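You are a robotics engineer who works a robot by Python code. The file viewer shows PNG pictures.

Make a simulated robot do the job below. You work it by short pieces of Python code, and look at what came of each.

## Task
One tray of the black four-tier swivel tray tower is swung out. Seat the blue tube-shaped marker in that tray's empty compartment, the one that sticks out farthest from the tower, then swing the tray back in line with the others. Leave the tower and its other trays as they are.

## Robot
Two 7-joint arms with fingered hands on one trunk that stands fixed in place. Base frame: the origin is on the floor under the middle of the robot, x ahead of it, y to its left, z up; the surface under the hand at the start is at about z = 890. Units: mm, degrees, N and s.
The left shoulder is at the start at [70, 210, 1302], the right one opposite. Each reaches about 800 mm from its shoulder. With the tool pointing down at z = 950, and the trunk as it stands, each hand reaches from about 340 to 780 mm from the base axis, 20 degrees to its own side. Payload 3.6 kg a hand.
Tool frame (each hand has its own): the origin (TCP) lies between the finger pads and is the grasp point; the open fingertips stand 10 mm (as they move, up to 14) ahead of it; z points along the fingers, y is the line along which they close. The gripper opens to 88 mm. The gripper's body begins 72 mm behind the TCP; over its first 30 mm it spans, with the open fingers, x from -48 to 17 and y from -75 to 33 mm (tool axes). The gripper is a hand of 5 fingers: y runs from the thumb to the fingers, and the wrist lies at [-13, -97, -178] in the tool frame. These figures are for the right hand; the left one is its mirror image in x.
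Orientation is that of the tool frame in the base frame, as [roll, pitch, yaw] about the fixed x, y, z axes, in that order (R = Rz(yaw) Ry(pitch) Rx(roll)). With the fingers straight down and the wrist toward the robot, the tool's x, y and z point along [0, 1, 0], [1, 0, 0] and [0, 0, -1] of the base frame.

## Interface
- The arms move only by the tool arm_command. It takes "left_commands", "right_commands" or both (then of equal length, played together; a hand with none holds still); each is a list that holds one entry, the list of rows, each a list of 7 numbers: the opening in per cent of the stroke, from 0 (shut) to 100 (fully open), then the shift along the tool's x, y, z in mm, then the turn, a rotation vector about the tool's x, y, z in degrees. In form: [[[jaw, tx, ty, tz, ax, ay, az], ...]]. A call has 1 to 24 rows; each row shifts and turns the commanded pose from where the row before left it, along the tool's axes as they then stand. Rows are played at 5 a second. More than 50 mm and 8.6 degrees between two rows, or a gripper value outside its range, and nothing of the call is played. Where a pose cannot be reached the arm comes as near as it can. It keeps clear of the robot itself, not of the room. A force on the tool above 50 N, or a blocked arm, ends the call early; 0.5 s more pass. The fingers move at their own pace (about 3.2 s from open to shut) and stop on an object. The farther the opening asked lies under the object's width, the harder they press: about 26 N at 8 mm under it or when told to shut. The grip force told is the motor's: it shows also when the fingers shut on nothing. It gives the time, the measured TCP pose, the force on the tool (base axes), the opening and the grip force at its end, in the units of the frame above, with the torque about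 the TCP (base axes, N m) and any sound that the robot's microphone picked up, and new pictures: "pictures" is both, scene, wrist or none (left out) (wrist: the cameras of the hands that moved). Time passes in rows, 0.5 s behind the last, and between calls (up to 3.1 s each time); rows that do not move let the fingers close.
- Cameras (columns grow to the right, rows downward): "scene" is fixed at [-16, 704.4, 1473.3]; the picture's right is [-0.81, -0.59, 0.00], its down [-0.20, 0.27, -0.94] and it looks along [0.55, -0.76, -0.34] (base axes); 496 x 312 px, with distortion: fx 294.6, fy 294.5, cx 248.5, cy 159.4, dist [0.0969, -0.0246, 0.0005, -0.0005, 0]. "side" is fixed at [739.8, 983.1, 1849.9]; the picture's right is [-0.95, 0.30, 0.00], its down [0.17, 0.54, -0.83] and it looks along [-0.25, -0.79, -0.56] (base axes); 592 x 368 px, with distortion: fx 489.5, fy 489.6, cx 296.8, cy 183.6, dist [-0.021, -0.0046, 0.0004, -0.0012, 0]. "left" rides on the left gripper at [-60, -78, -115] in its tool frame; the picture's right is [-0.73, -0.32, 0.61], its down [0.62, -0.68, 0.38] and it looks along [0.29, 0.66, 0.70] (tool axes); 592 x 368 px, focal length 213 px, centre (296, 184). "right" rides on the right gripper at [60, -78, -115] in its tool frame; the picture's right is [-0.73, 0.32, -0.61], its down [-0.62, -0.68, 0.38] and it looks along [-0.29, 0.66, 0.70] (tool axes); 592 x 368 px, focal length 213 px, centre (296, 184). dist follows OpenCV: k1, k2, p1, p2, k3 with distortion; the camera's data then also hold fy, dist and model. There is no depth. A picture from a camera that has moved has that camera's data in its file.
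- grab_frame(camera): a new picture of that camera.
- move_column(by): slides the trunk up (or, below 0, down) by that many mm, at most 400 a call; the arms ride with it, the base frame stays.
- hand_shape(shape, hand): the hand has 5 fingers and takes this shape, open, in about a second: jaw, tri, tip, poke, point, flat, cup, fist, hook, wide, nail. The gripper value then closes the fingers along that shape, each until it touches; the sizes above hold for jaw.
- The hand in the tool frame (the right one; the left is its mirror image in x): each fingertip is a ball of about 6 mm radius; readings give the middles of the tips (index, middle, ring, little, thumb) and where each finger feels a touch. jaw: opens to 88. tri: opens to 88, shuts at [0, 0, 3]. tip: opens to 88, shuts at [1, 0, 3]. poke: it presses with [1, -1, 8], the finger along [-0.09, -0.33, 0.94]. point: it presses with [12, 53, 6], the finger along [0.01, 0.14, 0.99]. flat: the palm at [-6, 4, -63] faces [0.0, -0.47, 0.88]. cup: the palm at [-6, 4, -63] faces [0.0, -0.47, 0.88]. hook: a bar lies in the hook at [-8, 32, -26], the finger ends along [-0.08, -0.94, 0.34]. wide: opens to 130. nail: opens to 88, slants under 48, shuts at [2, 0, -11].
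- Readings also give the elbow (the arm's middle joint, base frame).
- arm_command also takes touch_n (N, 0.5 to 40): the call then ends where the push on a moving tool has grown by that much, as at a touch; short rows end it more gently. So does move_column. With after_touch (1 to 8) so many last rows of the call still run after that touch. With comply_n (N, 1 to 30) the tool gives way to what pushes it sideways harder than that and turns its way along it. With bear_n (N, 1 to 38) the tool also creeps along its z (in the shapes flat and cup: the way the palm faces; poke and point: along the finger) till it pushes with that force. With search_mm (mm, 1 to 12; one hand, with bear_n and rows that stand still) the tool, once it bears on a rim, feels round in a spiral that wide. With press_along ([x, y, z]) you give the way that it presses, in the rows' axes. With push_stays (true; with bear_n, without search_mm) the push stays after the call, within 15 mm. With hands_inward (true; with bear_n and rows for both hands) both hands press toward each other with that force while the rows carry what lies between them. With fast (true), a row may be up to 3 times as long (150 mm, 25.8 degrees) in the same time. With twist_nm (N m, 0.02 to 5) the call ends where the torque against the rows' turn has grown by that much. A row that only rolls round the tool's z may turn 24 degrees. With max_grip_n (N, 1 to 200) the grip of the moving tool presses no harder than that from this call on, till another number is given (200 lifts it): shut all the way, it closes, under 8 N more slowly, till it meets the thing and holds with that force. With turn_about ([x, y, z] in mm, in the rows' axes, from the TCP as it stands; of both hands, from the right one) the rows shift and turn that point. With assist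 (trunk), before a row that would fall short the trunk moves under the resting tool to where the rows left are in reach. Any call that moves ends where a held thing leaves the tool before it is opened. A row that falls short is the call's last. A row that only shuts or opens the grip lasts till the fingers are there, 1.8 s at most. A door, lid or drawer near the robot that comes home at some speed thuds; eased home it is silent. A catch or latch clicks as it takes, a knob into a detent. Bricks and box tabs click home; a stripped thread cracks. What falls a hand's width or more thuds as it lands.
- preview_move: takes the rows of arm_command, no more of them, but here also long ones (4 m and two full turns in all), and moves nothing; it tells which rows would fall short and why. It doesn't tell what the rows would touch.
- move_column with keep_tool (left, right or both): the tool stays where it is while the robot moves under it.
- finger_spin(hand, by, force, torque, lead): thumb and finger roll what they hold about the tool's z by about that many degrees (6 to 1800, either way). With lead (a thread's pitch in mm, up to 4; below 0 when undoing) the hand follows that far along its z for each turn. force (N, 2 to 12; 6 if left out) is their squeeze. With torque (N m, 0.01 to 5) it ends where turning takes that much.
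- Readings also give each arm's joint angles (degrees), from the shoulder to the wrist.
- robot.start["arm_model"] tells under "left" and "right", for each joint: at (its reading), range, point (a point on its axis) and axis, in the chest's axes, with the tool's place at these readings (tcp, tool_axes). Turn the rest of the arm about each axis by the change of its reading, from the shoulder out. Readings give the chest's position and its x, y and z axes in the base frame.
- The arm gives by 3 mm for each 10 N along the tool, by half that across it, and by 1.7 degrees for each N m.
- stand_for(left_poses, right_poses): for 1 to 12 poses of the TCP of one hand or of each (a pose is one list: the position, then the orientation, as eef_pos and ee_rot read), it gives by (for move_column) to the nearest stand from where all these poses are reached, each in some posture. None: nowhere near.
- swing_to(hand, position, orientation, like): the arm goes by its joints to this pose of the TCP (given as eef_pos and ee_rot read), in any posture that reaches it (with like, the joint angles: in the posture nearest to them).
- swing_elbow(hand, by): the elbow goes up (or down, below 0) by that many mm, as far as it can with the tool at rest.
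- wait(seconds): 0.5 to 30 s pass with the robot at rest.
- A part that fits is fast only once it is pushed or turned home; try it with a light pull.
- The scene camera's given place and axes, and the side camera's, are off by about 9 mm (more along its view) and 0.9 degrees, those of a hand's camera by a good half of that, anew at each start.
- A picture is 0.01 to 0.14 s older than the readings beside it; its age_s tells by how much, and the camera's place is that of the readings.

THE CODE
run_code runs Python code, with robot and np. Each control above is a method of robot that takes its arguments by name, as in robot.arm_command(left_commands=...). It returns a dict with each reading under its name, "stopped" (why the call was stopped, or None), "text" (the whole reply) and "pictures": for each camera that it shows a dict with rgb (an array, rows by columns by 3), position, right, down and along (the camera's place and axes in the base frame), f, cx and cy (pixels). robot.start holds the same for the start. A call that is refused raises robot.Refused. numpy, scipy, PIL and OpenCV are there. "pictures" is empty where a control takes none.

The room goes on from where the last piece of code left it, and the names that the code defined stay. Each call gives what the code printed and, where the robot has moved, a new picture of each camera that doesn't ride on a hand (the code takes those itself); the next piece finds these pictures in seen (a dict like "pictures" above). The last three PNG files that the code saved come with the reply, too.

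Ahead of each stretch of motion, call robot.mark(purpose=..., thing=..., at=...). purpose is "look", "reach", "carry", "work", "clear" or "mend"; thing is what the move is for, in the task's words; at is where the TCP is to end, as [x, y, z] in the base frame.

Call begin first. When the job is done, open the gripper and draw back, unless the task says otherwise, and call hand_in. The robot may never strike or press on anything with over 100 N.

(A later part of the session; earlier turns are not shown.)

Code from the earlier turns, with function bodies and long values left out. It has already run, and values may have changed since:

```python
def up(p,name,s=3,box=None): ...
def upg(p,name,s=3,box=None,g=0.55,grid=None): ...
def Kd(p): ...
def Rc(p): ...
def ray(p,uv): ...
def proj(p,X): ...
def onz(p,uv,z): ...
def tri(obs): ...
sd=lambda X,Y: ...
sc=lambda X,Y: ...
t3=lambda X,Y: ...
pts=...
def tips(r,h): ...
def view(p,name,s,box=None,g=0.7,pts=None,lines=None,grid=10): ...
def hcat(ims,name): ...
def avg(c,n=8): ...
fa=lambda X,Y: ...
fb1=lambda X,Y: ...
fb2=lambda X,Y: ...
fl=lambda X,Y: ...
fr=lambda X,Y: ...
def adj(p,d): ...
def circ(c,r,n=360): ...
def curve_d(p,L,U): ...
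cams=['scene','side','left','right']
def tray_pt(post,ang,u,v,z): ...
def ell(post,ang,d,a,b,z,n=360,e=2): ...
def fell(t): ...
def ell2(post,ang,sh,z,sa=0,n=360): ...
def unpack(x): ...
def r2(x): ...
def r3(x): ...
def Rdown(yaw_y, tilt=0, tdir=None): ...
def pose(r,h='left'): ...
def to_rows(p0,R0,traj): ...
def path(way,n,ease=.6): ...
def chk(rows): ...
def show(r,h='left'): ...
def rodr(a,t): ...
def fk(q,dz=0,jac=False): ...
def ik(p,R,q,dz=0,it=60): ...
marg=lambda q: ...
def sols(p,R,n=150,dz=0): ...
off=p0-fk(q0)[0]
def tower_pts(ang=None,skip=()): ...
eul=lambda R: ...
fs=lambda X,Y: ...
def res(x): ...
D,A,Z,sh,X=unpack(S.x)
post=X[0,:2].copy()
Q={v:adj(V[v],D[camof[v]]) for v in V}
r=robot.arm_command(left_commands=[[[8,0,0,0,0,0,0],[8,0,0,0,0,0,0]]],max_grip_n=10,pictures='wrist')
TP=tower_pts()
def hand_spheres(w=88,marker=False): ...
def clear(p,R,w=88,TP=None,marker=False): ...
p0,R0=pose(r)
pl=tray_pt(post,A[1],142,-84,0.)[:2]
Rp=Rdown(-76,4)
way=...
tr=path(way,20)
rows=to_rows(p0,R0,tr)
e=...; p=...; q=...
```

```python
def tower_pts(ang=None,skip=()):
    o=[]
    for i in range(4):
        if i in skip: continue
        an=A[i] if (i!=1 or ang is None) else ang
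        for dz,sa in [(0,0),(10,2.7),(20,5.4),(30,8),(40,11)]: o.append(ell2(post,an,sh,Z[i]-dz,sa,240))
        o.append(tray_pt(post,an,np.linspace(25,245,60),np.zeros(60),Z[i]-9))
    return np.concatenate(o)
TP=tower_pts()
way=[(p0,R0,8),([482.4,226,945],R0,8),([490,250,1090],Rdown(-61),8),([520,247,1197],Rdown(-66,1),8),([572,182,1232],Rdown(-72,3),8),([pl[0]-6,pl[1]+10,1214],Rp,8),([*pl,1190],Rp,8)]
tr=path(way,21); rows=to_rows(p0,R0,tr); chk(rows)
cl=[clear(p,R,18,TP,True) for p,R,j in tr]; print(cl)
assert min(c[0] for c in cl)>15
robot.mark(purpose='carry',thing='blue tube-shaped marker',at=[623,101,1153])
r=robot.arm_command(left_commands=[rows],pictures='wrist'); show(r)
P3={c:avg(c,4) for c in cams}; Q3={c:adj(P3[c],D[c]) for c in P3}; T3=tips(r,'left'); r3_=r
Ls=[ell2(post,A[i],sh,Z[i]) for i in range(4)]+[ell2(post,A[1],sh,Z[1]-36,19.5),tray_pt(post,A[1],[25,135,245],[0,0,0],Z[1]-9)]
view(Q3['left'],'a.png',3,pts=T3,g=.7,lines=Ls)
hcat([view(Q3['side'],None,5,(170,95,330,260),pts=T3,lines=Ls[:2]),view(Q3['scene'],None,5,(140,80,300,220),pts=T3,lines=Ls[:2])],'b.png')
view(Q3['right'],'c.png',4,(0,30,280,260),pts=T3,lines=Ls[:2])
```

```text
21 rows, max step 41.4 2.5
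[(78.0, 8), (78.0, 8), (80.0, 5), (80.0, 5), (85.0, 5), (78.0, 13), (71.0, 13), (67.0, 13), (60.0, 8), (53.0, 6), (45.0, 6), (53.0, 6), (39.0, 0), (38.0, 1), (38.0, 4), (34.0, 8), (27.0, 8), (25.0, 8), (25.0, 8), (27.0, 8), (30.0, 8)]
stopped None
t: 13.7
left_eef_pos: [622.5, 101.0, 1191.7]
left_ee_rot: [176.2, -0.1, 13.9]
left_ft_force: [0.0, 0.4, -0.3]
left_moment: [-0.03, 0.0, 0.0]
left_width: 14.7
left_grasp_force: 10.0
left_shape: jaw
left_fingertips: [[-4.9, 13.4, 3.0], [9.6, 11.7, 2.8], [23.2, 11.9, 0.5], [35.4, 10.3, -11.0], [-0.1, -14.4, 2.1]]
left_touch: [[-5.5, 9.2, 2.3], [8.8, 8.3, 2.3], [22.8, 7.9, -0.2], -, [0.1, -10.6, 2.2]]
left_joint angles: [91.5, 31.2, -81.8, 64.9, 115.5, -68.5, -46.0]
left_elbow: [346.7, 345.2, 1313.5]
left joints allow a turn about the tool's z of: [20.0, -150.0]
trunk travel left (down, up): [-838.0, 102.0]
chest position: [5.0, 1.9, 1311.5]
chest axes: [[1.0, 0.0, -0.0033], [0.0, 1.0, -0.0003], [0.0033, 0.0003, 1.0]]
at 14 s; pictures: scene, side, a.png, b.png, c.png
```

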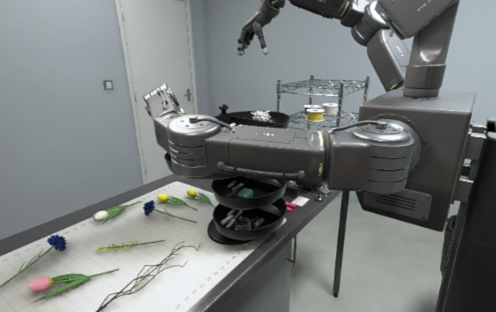

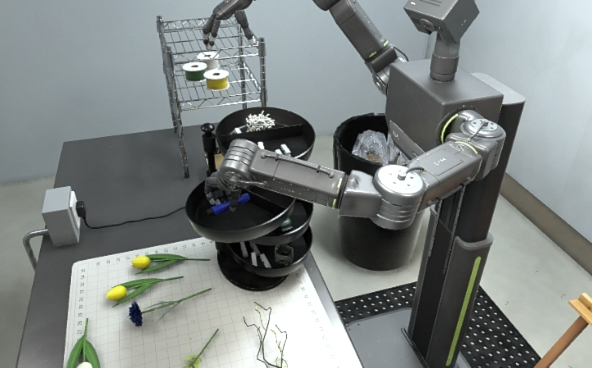

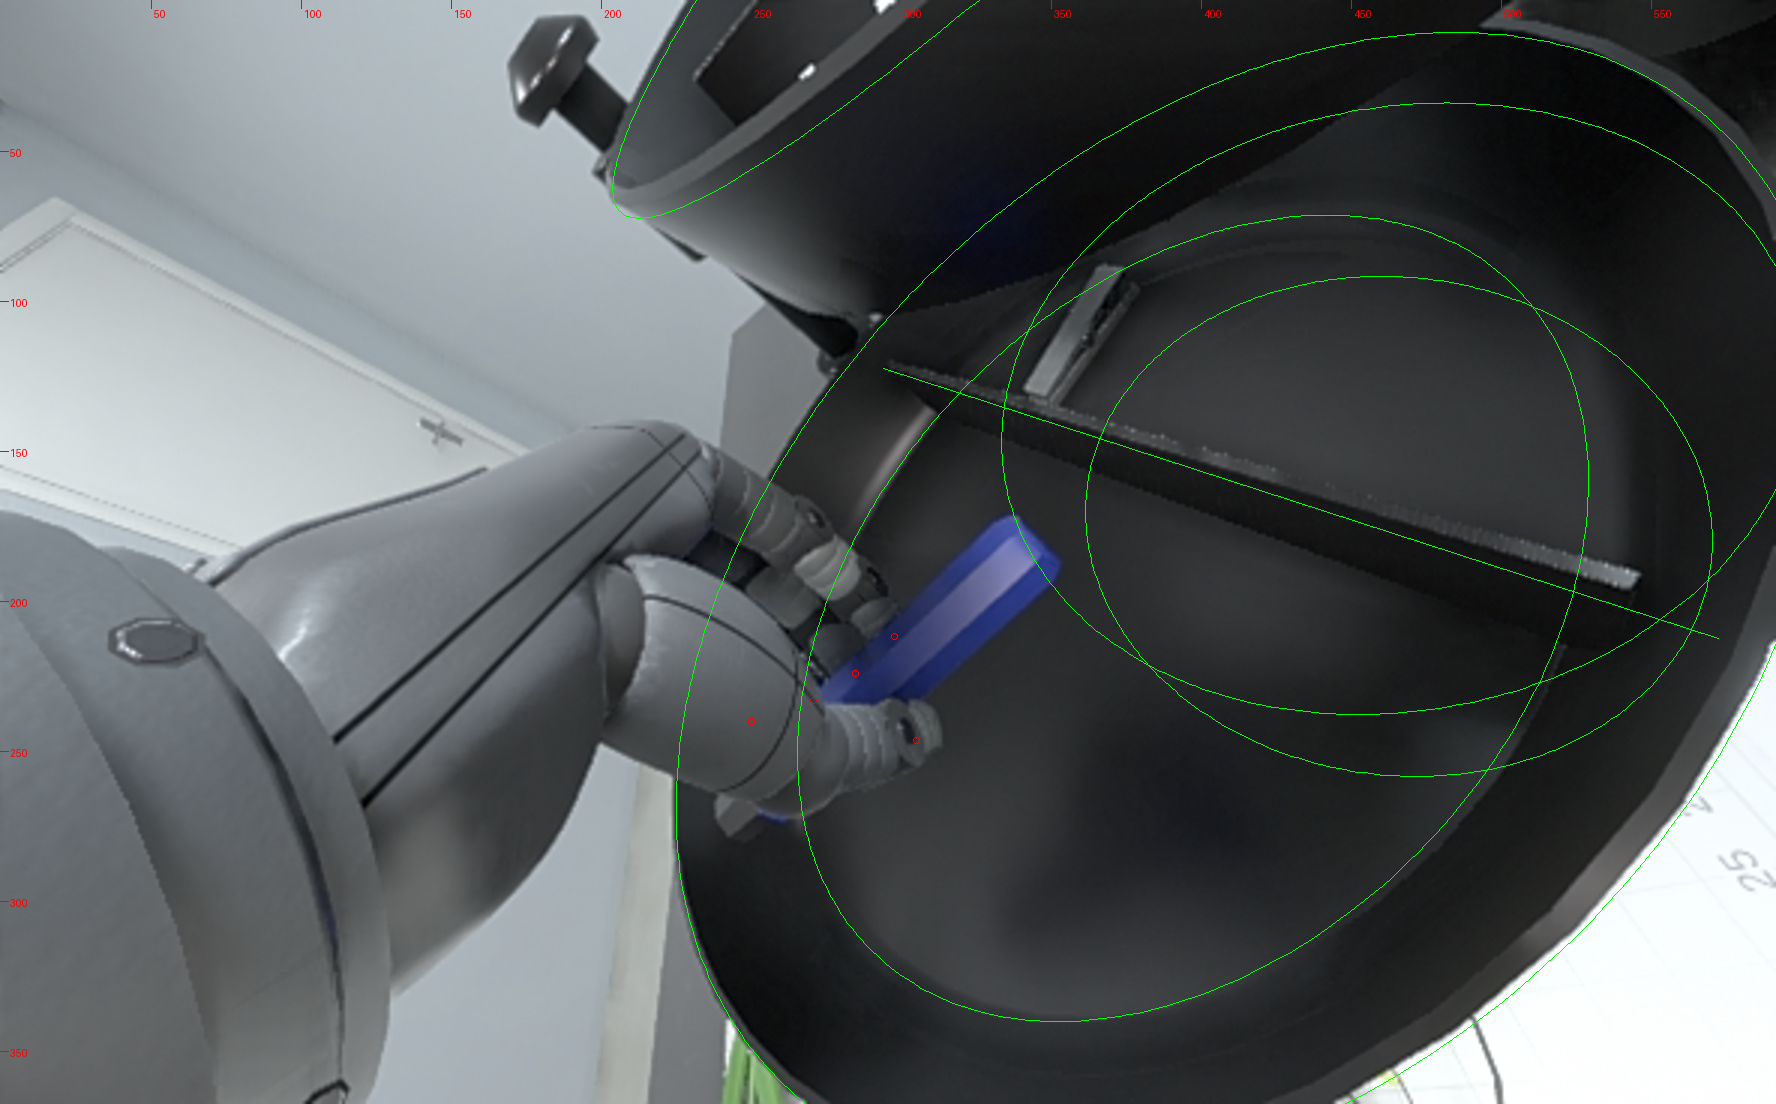

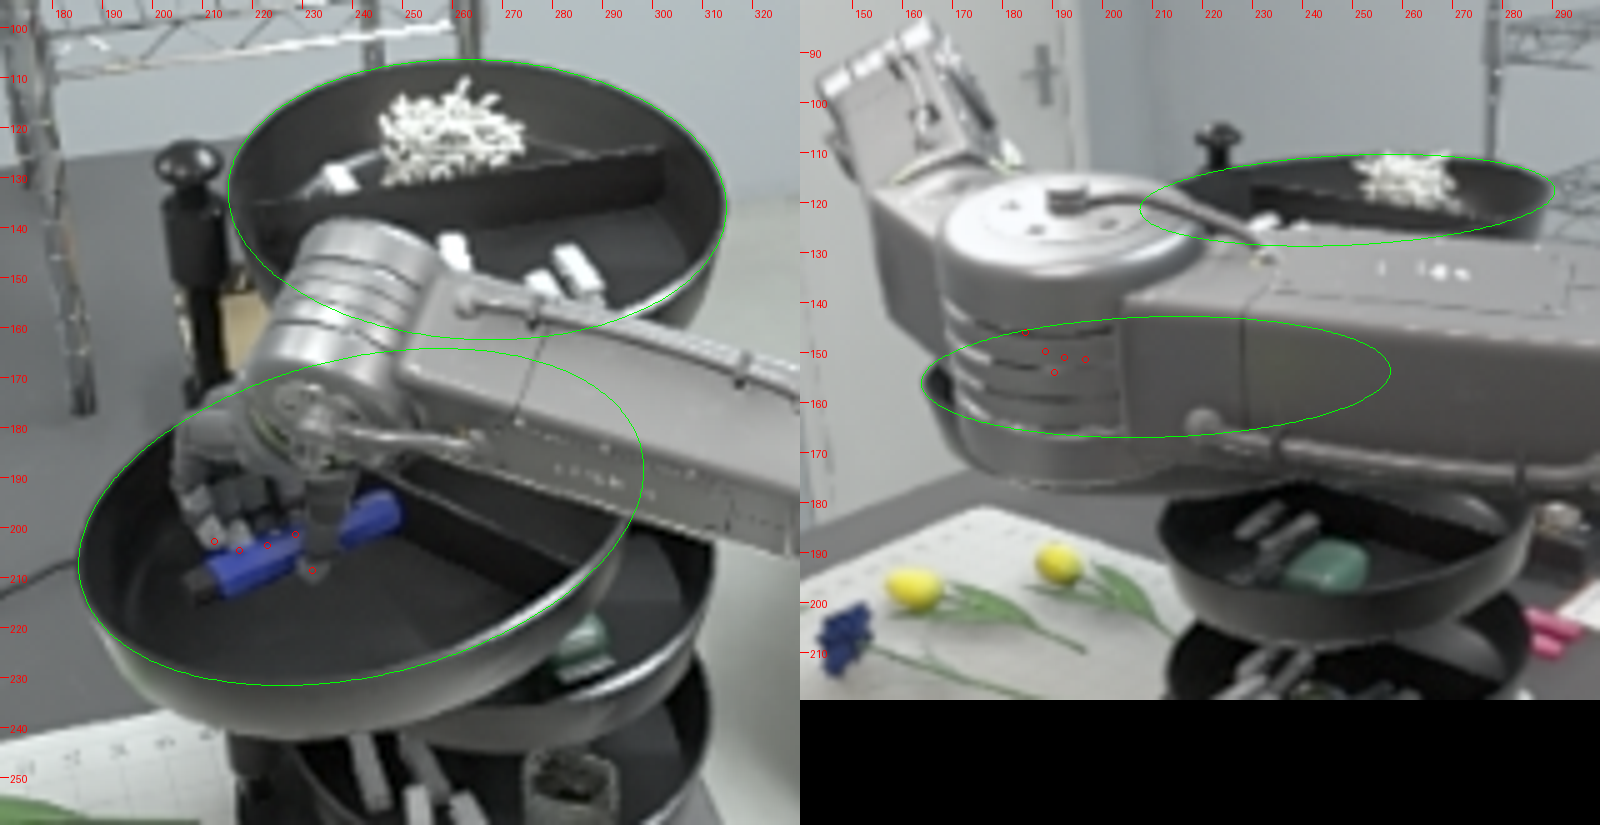

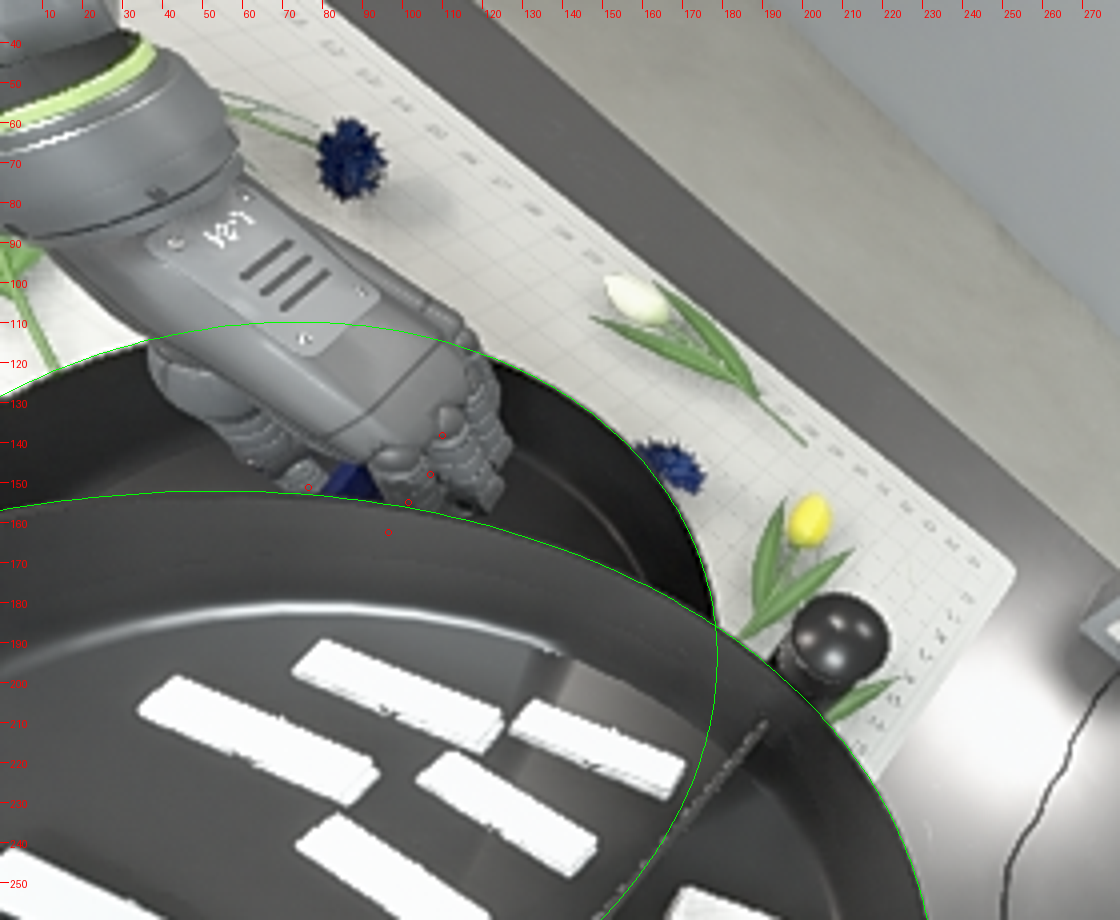

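```python
def plane(p,a,b):
    o,v=ray(p,a);_,w=ray(p,b);n=np.cross(v,w);return o,n/np.linalg.norm(n)
def hit(p,uv,pln):
    o,v=ray(p,uv);return o+v*((pln[0]-o)@pln[1])/(v@pln[1])
def intray(Xw,ang):
    c,s=np.cos(np.radians(ang)),np.sin(np.radians(ang));d=Xw[:2]-post;return np.array([c*d[0]+s*d[1],-s*d[0]+c*d[1],Xw[2]])
pb=plane(Q['side'],sd(372,660),sd(735,835)); pt_=plane(Q['side'],sd(350,582),sd(790,788))
for uv in [(937,413),(1563,647)]: print('foot',intray(hit(Q3['left'],t3(*uv),pb),A[1]))
for uv in [(890,364),(1635,579)]: print('top',intray(hit(Q3['left'],t3(*uv),pt_),A[1]))
s5=lambda X,Y:(170+X/5,95+Y/5)
for nm,a_,b_ in [('blue',(1036,541),(395,508)),('black',(727,822),(190,590))]:
    Xm,e=tri([(Q3['left'],t3(*a_)),(Q3['side'],s5(*b_))]);print(nm,Xm,e,intray(Xm,A[1]))
print(tri([(Q3['left'],t3(553,68)),(Q['side'],pts['knob']['side']),(Q['right'],pts['knob']['right'])]))
```

```text
foot [  24.45    2.56 1139.53]
foot [ 229.39    2.49 1141.1 ]
top [  15.07    5.72 1167.23]
top [ 234.2     8.26 1166.33]
blue [ 575.1   85.1 1194.4] [1.0, 1.0] [ 156.33  -35.54 1194.4 ]
black [ 674.4  120.9 1196.1] [1.2, 1.2] [ 128.92 -137.48 1196.1 ]
(array([ 634.8,  -63.7, 1306.9]), [1.5, 1.6, 0.2])
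at 14 s; pictures: none, as the robot has not moved
```

```python
p0,R0=pose(r)
dz=[4,5,5,5,5,4,3,2]+[1]*15
dn=R0.T@np.array([0,0,-1.])
rows=[[8]+[float(v) for v in dn*k]+[0,0,0] for k in dz]
r=robot.arm_command(left_commands=[rows],touch_n=2,pictures='wrist'); show(r)
p=adj(r['pictures']['left'],D['left'])
view(p,'a.png',3,g=.6)
```

```text
stopped stopped in row 19 (left hand): the force on the tool changed by as much as was asked; the commanded pose now lies on the row's line, as far along as the tool got
t: 18.0
left_eef_pos: [624.8, 101.2, 1151.8]
left_ee_rot: [176.1, 0.0, 13.9]
left_ft_force: [-0.4, -0.2, 0.0]
left_moment: [-0.01, -0.01, 0.0]
left_width: 15.2
left_grasp_force: 10.2
left_shape: jaw
left_fingertips: [[-4.9, 13.4, 3.0], [9.6, 11.7, 2.8], [23.2, 11.9, 0.5], [35.4, 10.3, -11.0], [-0.1, -14.4, 2.1]]
left_touch: [[-4.7, 8.4, 2.0], [8.1, 7.4, 1.5], [22.3, 8.0, 0.6], -, [0.1, -9.7, 2.4]]
left_joint angles: [87.0, 31.3, -81.6, 65.2, 113.7, -65.5, -47.9]
left_elbow: [349.4, 343.4, 1290.9]
left joints allow a turn about the tool's z of: [20.0, -150.0]
trunk travel left (down, up): [-839.0, 101.0]
chest position: [5.4, 1.9, 1311.5]
chest axes: [[1.0, 0.0, -0.0036], [0.0, 1.0, -0.0002], [0.0036, 0.0002, 1.0]]
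stopped in row 19 (left hand): the force on the tool changed by as much as was asked; the commanded pose now lies on the row's line, as far along as the tool got
at 18 s; pictures: scene, side, a.png
```

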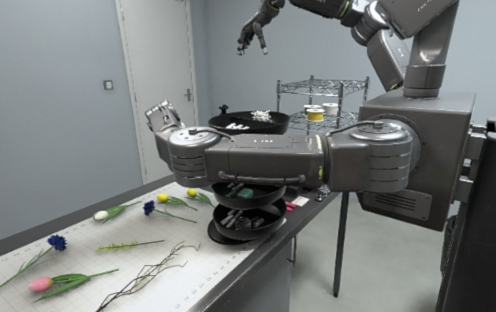

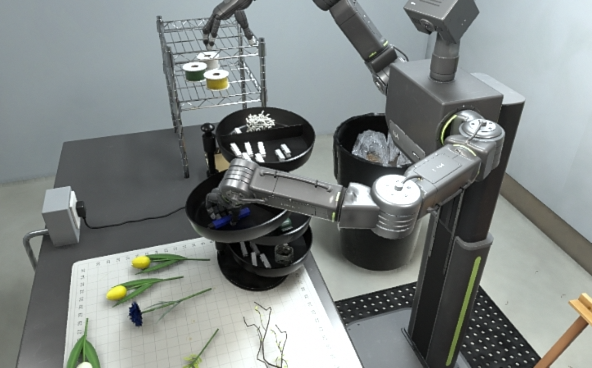

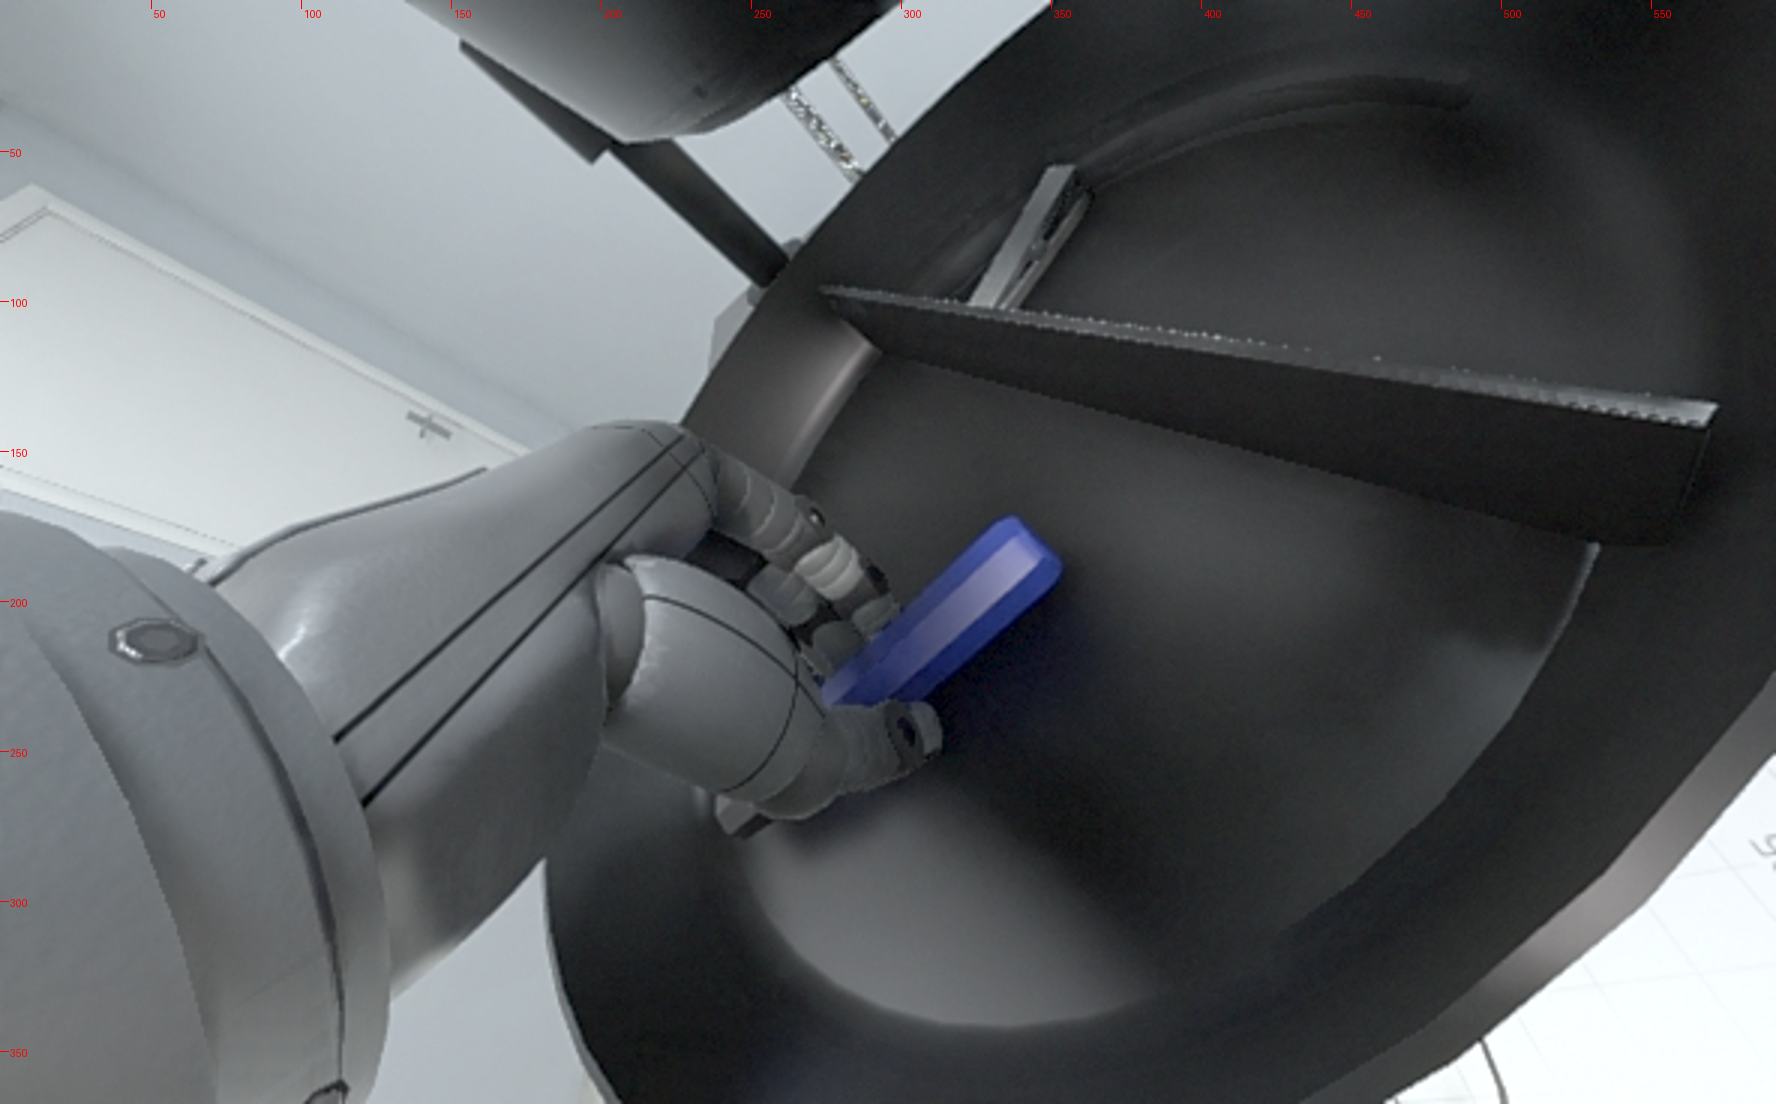

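```python
Q4=p
for a_,b_ in [((937,413),(882,350)),((1563,647),(1594,545))]: print(tri([(Q3['left'],t3(*a_)),(Q4,t3(*b_))]))
def fing():
    F=[[(-5.4,23.5,2.7,6),(-6.5,27,-9,6.5),(-8,31,-27,7.5),(-10,25,-62,10)],[(8.2,23.3,3.7,6),(9,29,-9,6.5),(10,35,-28,7.5),(8,25,-62,10)],[(22.8,23.5,.5,6),(23.5,28,-11,6.5),(25,33,-29,7.5),(24,25,-62,10)],[(0,-24,2,6),(0,-28,-12,8),(0,-35,-35,11),(0,-35,-70,20)]]
    return np.concatenate([np.linspace(a,b,5) for f in F for a,b in zip(f[:-1],f[1:])])
FS=fing()
def wall(ang): return np.concatenate([ell2(post,ang,sh,Z[1]-2-k,k*.25,720) for k in np.arange(0,40,2.5)])
def gap(p,R,W):
    C_=p+FS[:,:3]@R.T; W=W[np.linalg.norm(W-p,axis=1)<110]
    d=np.linalg.norm(C_[:,None]-W[None],axis=2).min(1)-FS[:,3]; return d.min(),d.argmin()
A0=A[1];A1=179.5
def push_pose(ang,g=0):
    f=np.clip((ang-A0)/(A1-A0),0,1.1)
    R=Rdown(-60-18*f,4+20*f); phi=np.radians(13-13*f)
    n=np.array([np.sin(phi),-np.cos(phi)]);ab=sh[2:]**2*n; c=sh[:2]+ab/np.sqrt(ab@n)
    cw=tray_pt(post,ang,c[0],c[1],1163.); nw=tray_pt([0,0],ang,n[0],n[1],0.)
    p=cw+nw*30-R@FS[0,:3]; W=wall(ang)
    for k in range(6): d,i=gap(p,R,W); p=p-nw*(d-g)
    return p,R,i
p0,R0=pose(r)
ps,Rs,_=push_pose(A0,9)
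wayo=[(p0+[0,0,1.5],R0,40),(p0+[1,3,40],R0,40),([655,145,1212],Rdown(-69,4),40),(ps+[0,0,36],Rs,40),(ps,Rs,40)]
tro=path(wayo,12)
for p_,R_,j in tro: print(p_.round(0),clear(p_,R_,35,TP),round(gap(p_,R_,wall(A0))[0],1))
trp=[]
for ang in np.linspace(A0,A1,10):
    p_,R_,i=push_pose(ang);trp.append((p_,R_,40));print(round(ang,1),p_.round(1),i,clear(p_,R_,35,tower_pts(skip=(1,))))
print(robot.preview_move(left_commands=[to_rows(p0,R0,tro+trp)])['text'])
```

```text
(array([ 620.3,  -49.2, 1136.3]), [0.5, 0.5])
(array([ 503. ,  124.9, 1146. ]), [0.3, 0.3])
[ 625.  101. 1162.] (40.0, 8) 41.7
[ 625.  102. 1173.] (36.0, 8) 44.9
[ 625.  103. 1186.] (34.0, 8) 49.7
[ 628.  108. 1197.] (36.0, 8) 50.8
[ 641.  126. 1208.] (36.0, 4) 37.6
[ 658.  149. 1212.] (21.0, 4) 23.1
[ 676.  175. 1209.] (18.0, 1) 20.0
[ 689.  194. 1204.] (17.0, 0) 19.6
[ 692.  198. 1197.] (16.0, 0) 17.8
[ 692.  198. 1184.] (12.0, 0) 12.8
[ 692.  198. 1173.] (13.0, 5) 10.6
[ 692.  198. 1164.] (7.0, 5) 9.0
124.9 [ 685.3  190.9 1164.1] 7 (123.0, 16)
130.9 [ 663.5  194.3 1163.1] 7 (126.0, 16)
137.0 [ 641.5  195.2 1162.2] 7 (117.0, 8)
143.1 [ 619.7  193.6 1161.3] 7 (104.0, 8)
149.2 [ 598.1  189.7 1160.4] 6 (92.0, 8)
155.2 [ 577.3  183.5 1159.5] 6 (80.0, 8)
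161.3 [ 557.3  175.1 1158.6] 6 (68.0, 8)
167.4 [ 538.3  164.5 1157.7] 6 (56.0, 8)
173.4 [ 520.6  152.  1156.8] 6 (46.0, 8)
179.5 [ 504.4  137.7 1155.9] 6 (36.0, 8)
every row is in reach
left fingertips at the last pose, as now bent (base frame): [[499.0, 124.0, 1157.0], [513.0, 128.0, 1157.0], [526.0, 132.0, 1160.0], [538.0, 141.0, 1169.0], [499.0, 150.0, 1147.0]]
at 18 s; pictures: scene, side
```

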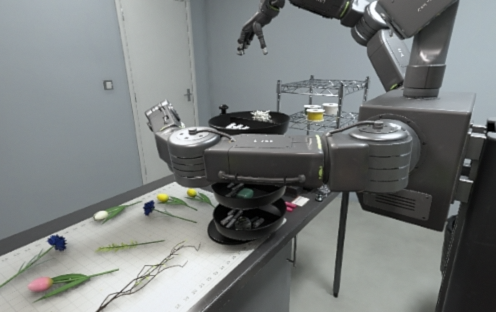

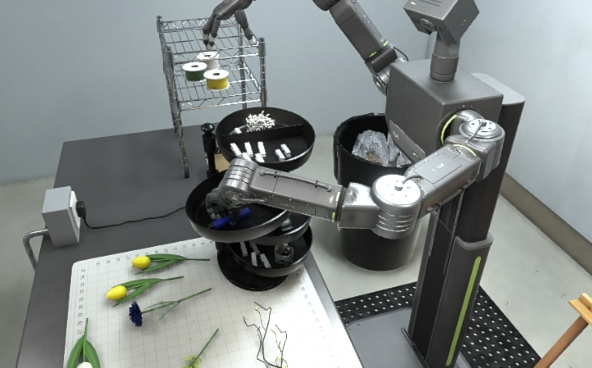

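```python
robot.mark(purpose='clear',thing='blue tube-shaped marker',at=[625,101,1153])
r=robot.arm_command(left_commands=[[[28,0,0,0,0,0,0],[40,0,0,-.7,0,0,0],[40,0,0,-.8,0,0,0]]],pictures='wrist'); show(r)
p=adj(r['pictures']['left'],D['left'])
view(p,'a.png',3,g=.6)
```

```text
stopped None
t: 20.5
left_eef_pos: [621.3, 101.1, 1153.6]
left_ee_rot: [176.2, -0.2, 13.9]
left_ft_force: [0.0, 0.2, 0.2]
left_moment: [0.03, -0.02, 0.02]
left_width: 35.9
left_grasp_force: 0.1
left_shape: jaw
left_fingertips: [[-6.1, 22.5, 3.1], [8.7, 22.6, 3.1], [23.2, 24.2, 0.4], [35.5, 26.3, -10.5], [0.4, -24.6, 2.2]]
left_joint angles: [87.0, 31.6, -81.5, 65.8, 113.6, -65.5, -47.6]
left_elbow: [344.2, 346.9, 1291.1]
left joints allow a turn about the tool's z of: [20.0, -150.0]
trunk travel left (down, up): [-839.0, 101.0]
chest position: [5.0, 1.9, 1311.5]
chest axes: [[1.0, 0.0, -0.0033], [0.0, 1.0, -0.0002], [0.0033, 0.0002, 1.0]]
at 20 s; pictures: scene, side, a.png
```

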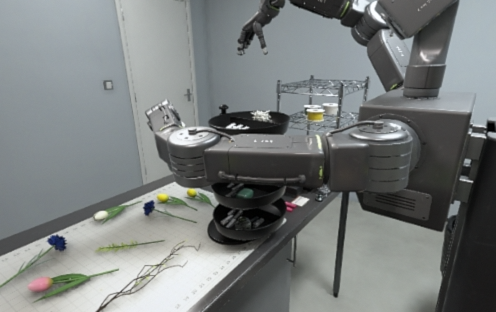

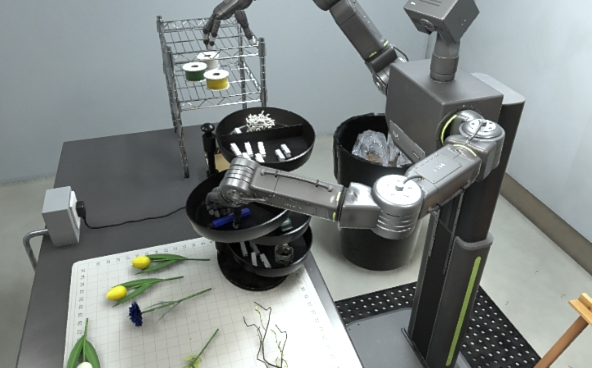

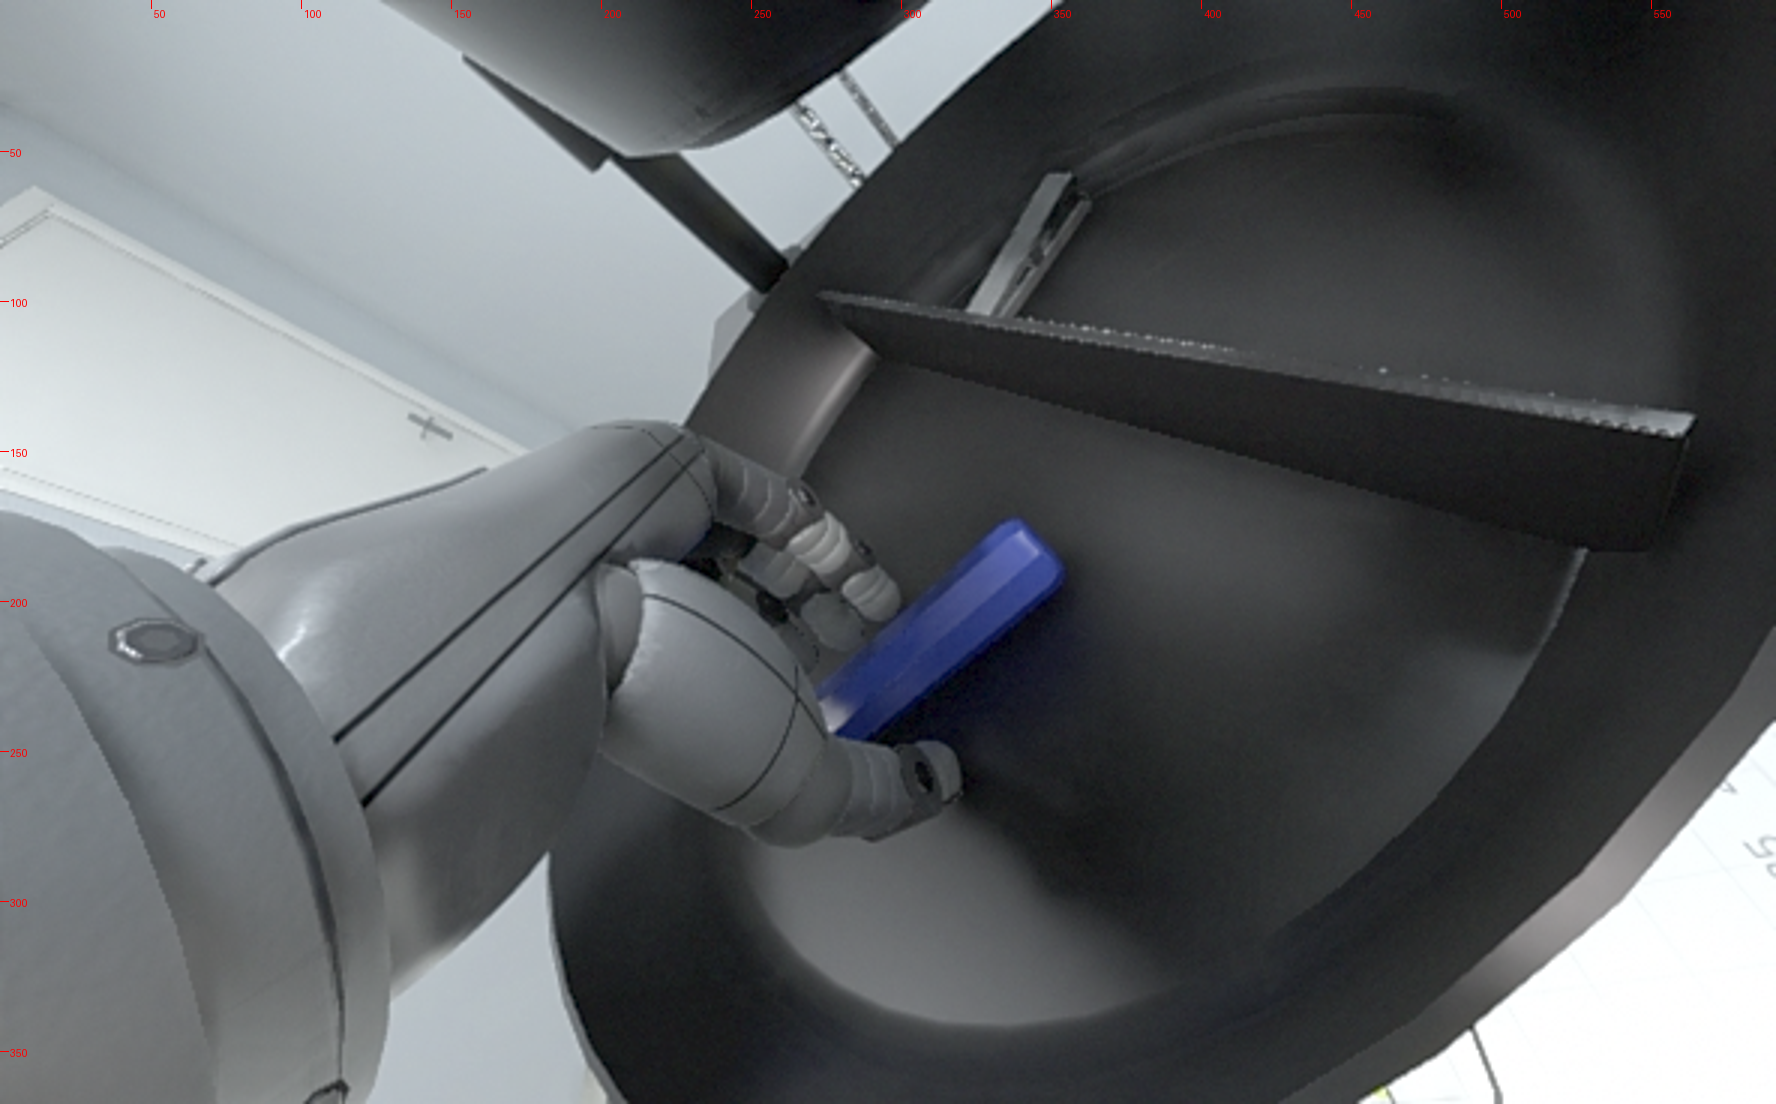

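```python
p0,R0=pose(r)
ps,Rs,_=push_pose(A0,13)
wayo=[(p0,R0,40),(p0+[3,3,42],R0,40),([656,146,1215],Rdown(-69,4),40),(ps+[0,0,38],Rs,40),(ps,Rs,40)]
tro=path(wayo,13); rows=to_rows(p0,R0,tro); chk(rows)
robot.mark(purpose='reach',thing='swung-out tray',at=[float(v) for v in ps.round()])
r=robot.arm_command(left_commands=[rows],pictures='wrist'); show(r)
def look(ang=None):
    global PN,QN
    PN={c:avg(c,4) for c in cams}; QN={c:adj(PN[c],D[c]) for c in PN}; T_=tips(r,'left')
    an=[A[0],A[1] if ang is None else ang,A[2],A[3]]
    L=[ell2(post,an[i],sh,Z[i]) for i in range(4)]
    view(QN['left'],'a.png',3,pts=T_,g=.6,lines=L)
    hcat([view(QN['side'],None,5,(170,95,340,300),pts=T_,lines=L,g=.6),view(QN['scene'],None,5,(140,80,300,260),pts=T_,lines=L,g=.6)],'b.png')
    view(QN['right'],'c.png',4,(0,30,280,260),pts=T_,lines=L[:2])
look()
```

```text
13 rows, max step 30.5 3.3
stopped None
t: 24.2
left_eef_pos: [696.5, 201.9, 1162.5]
left_ee_rot: [175.7, 0.0, 30.1]
left_ft_force: [0.3, -0.2, -0.2]
left_moment: [-0.03, -0.02, -0.01]
left_width: 35.9
left_grasp_force: 0.0
left_shape: jaw
left_fingertips: [[-6.1, 22.5, 3.1], [8.7, 22.6, 3.1], [23.2, 24.2, 0.4], [35.5, 26.3, -10.5], [0.4, -24.6, 2.2]]
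left_joint angles: [89.3, 27.3, -80.5, 37.7, 114.9, -69.1, -54.6]
left_elbow: [354.9, 324.3, 1303.7]
left joints allow a turn about the tool's z of: [0.0, -130.0]
trunk travel left (down, up): [-839.0, 101.0]
chest position: [5.2, 2.1, 1311.1]
chest axes: [[1.0, 0.0, -0.0034], [0.0, 1.0, -0.0004], [0.0034, 0.0004, 1.0]]
at 24 s; pictures: scene, side, a.png, b.png, c.png
```

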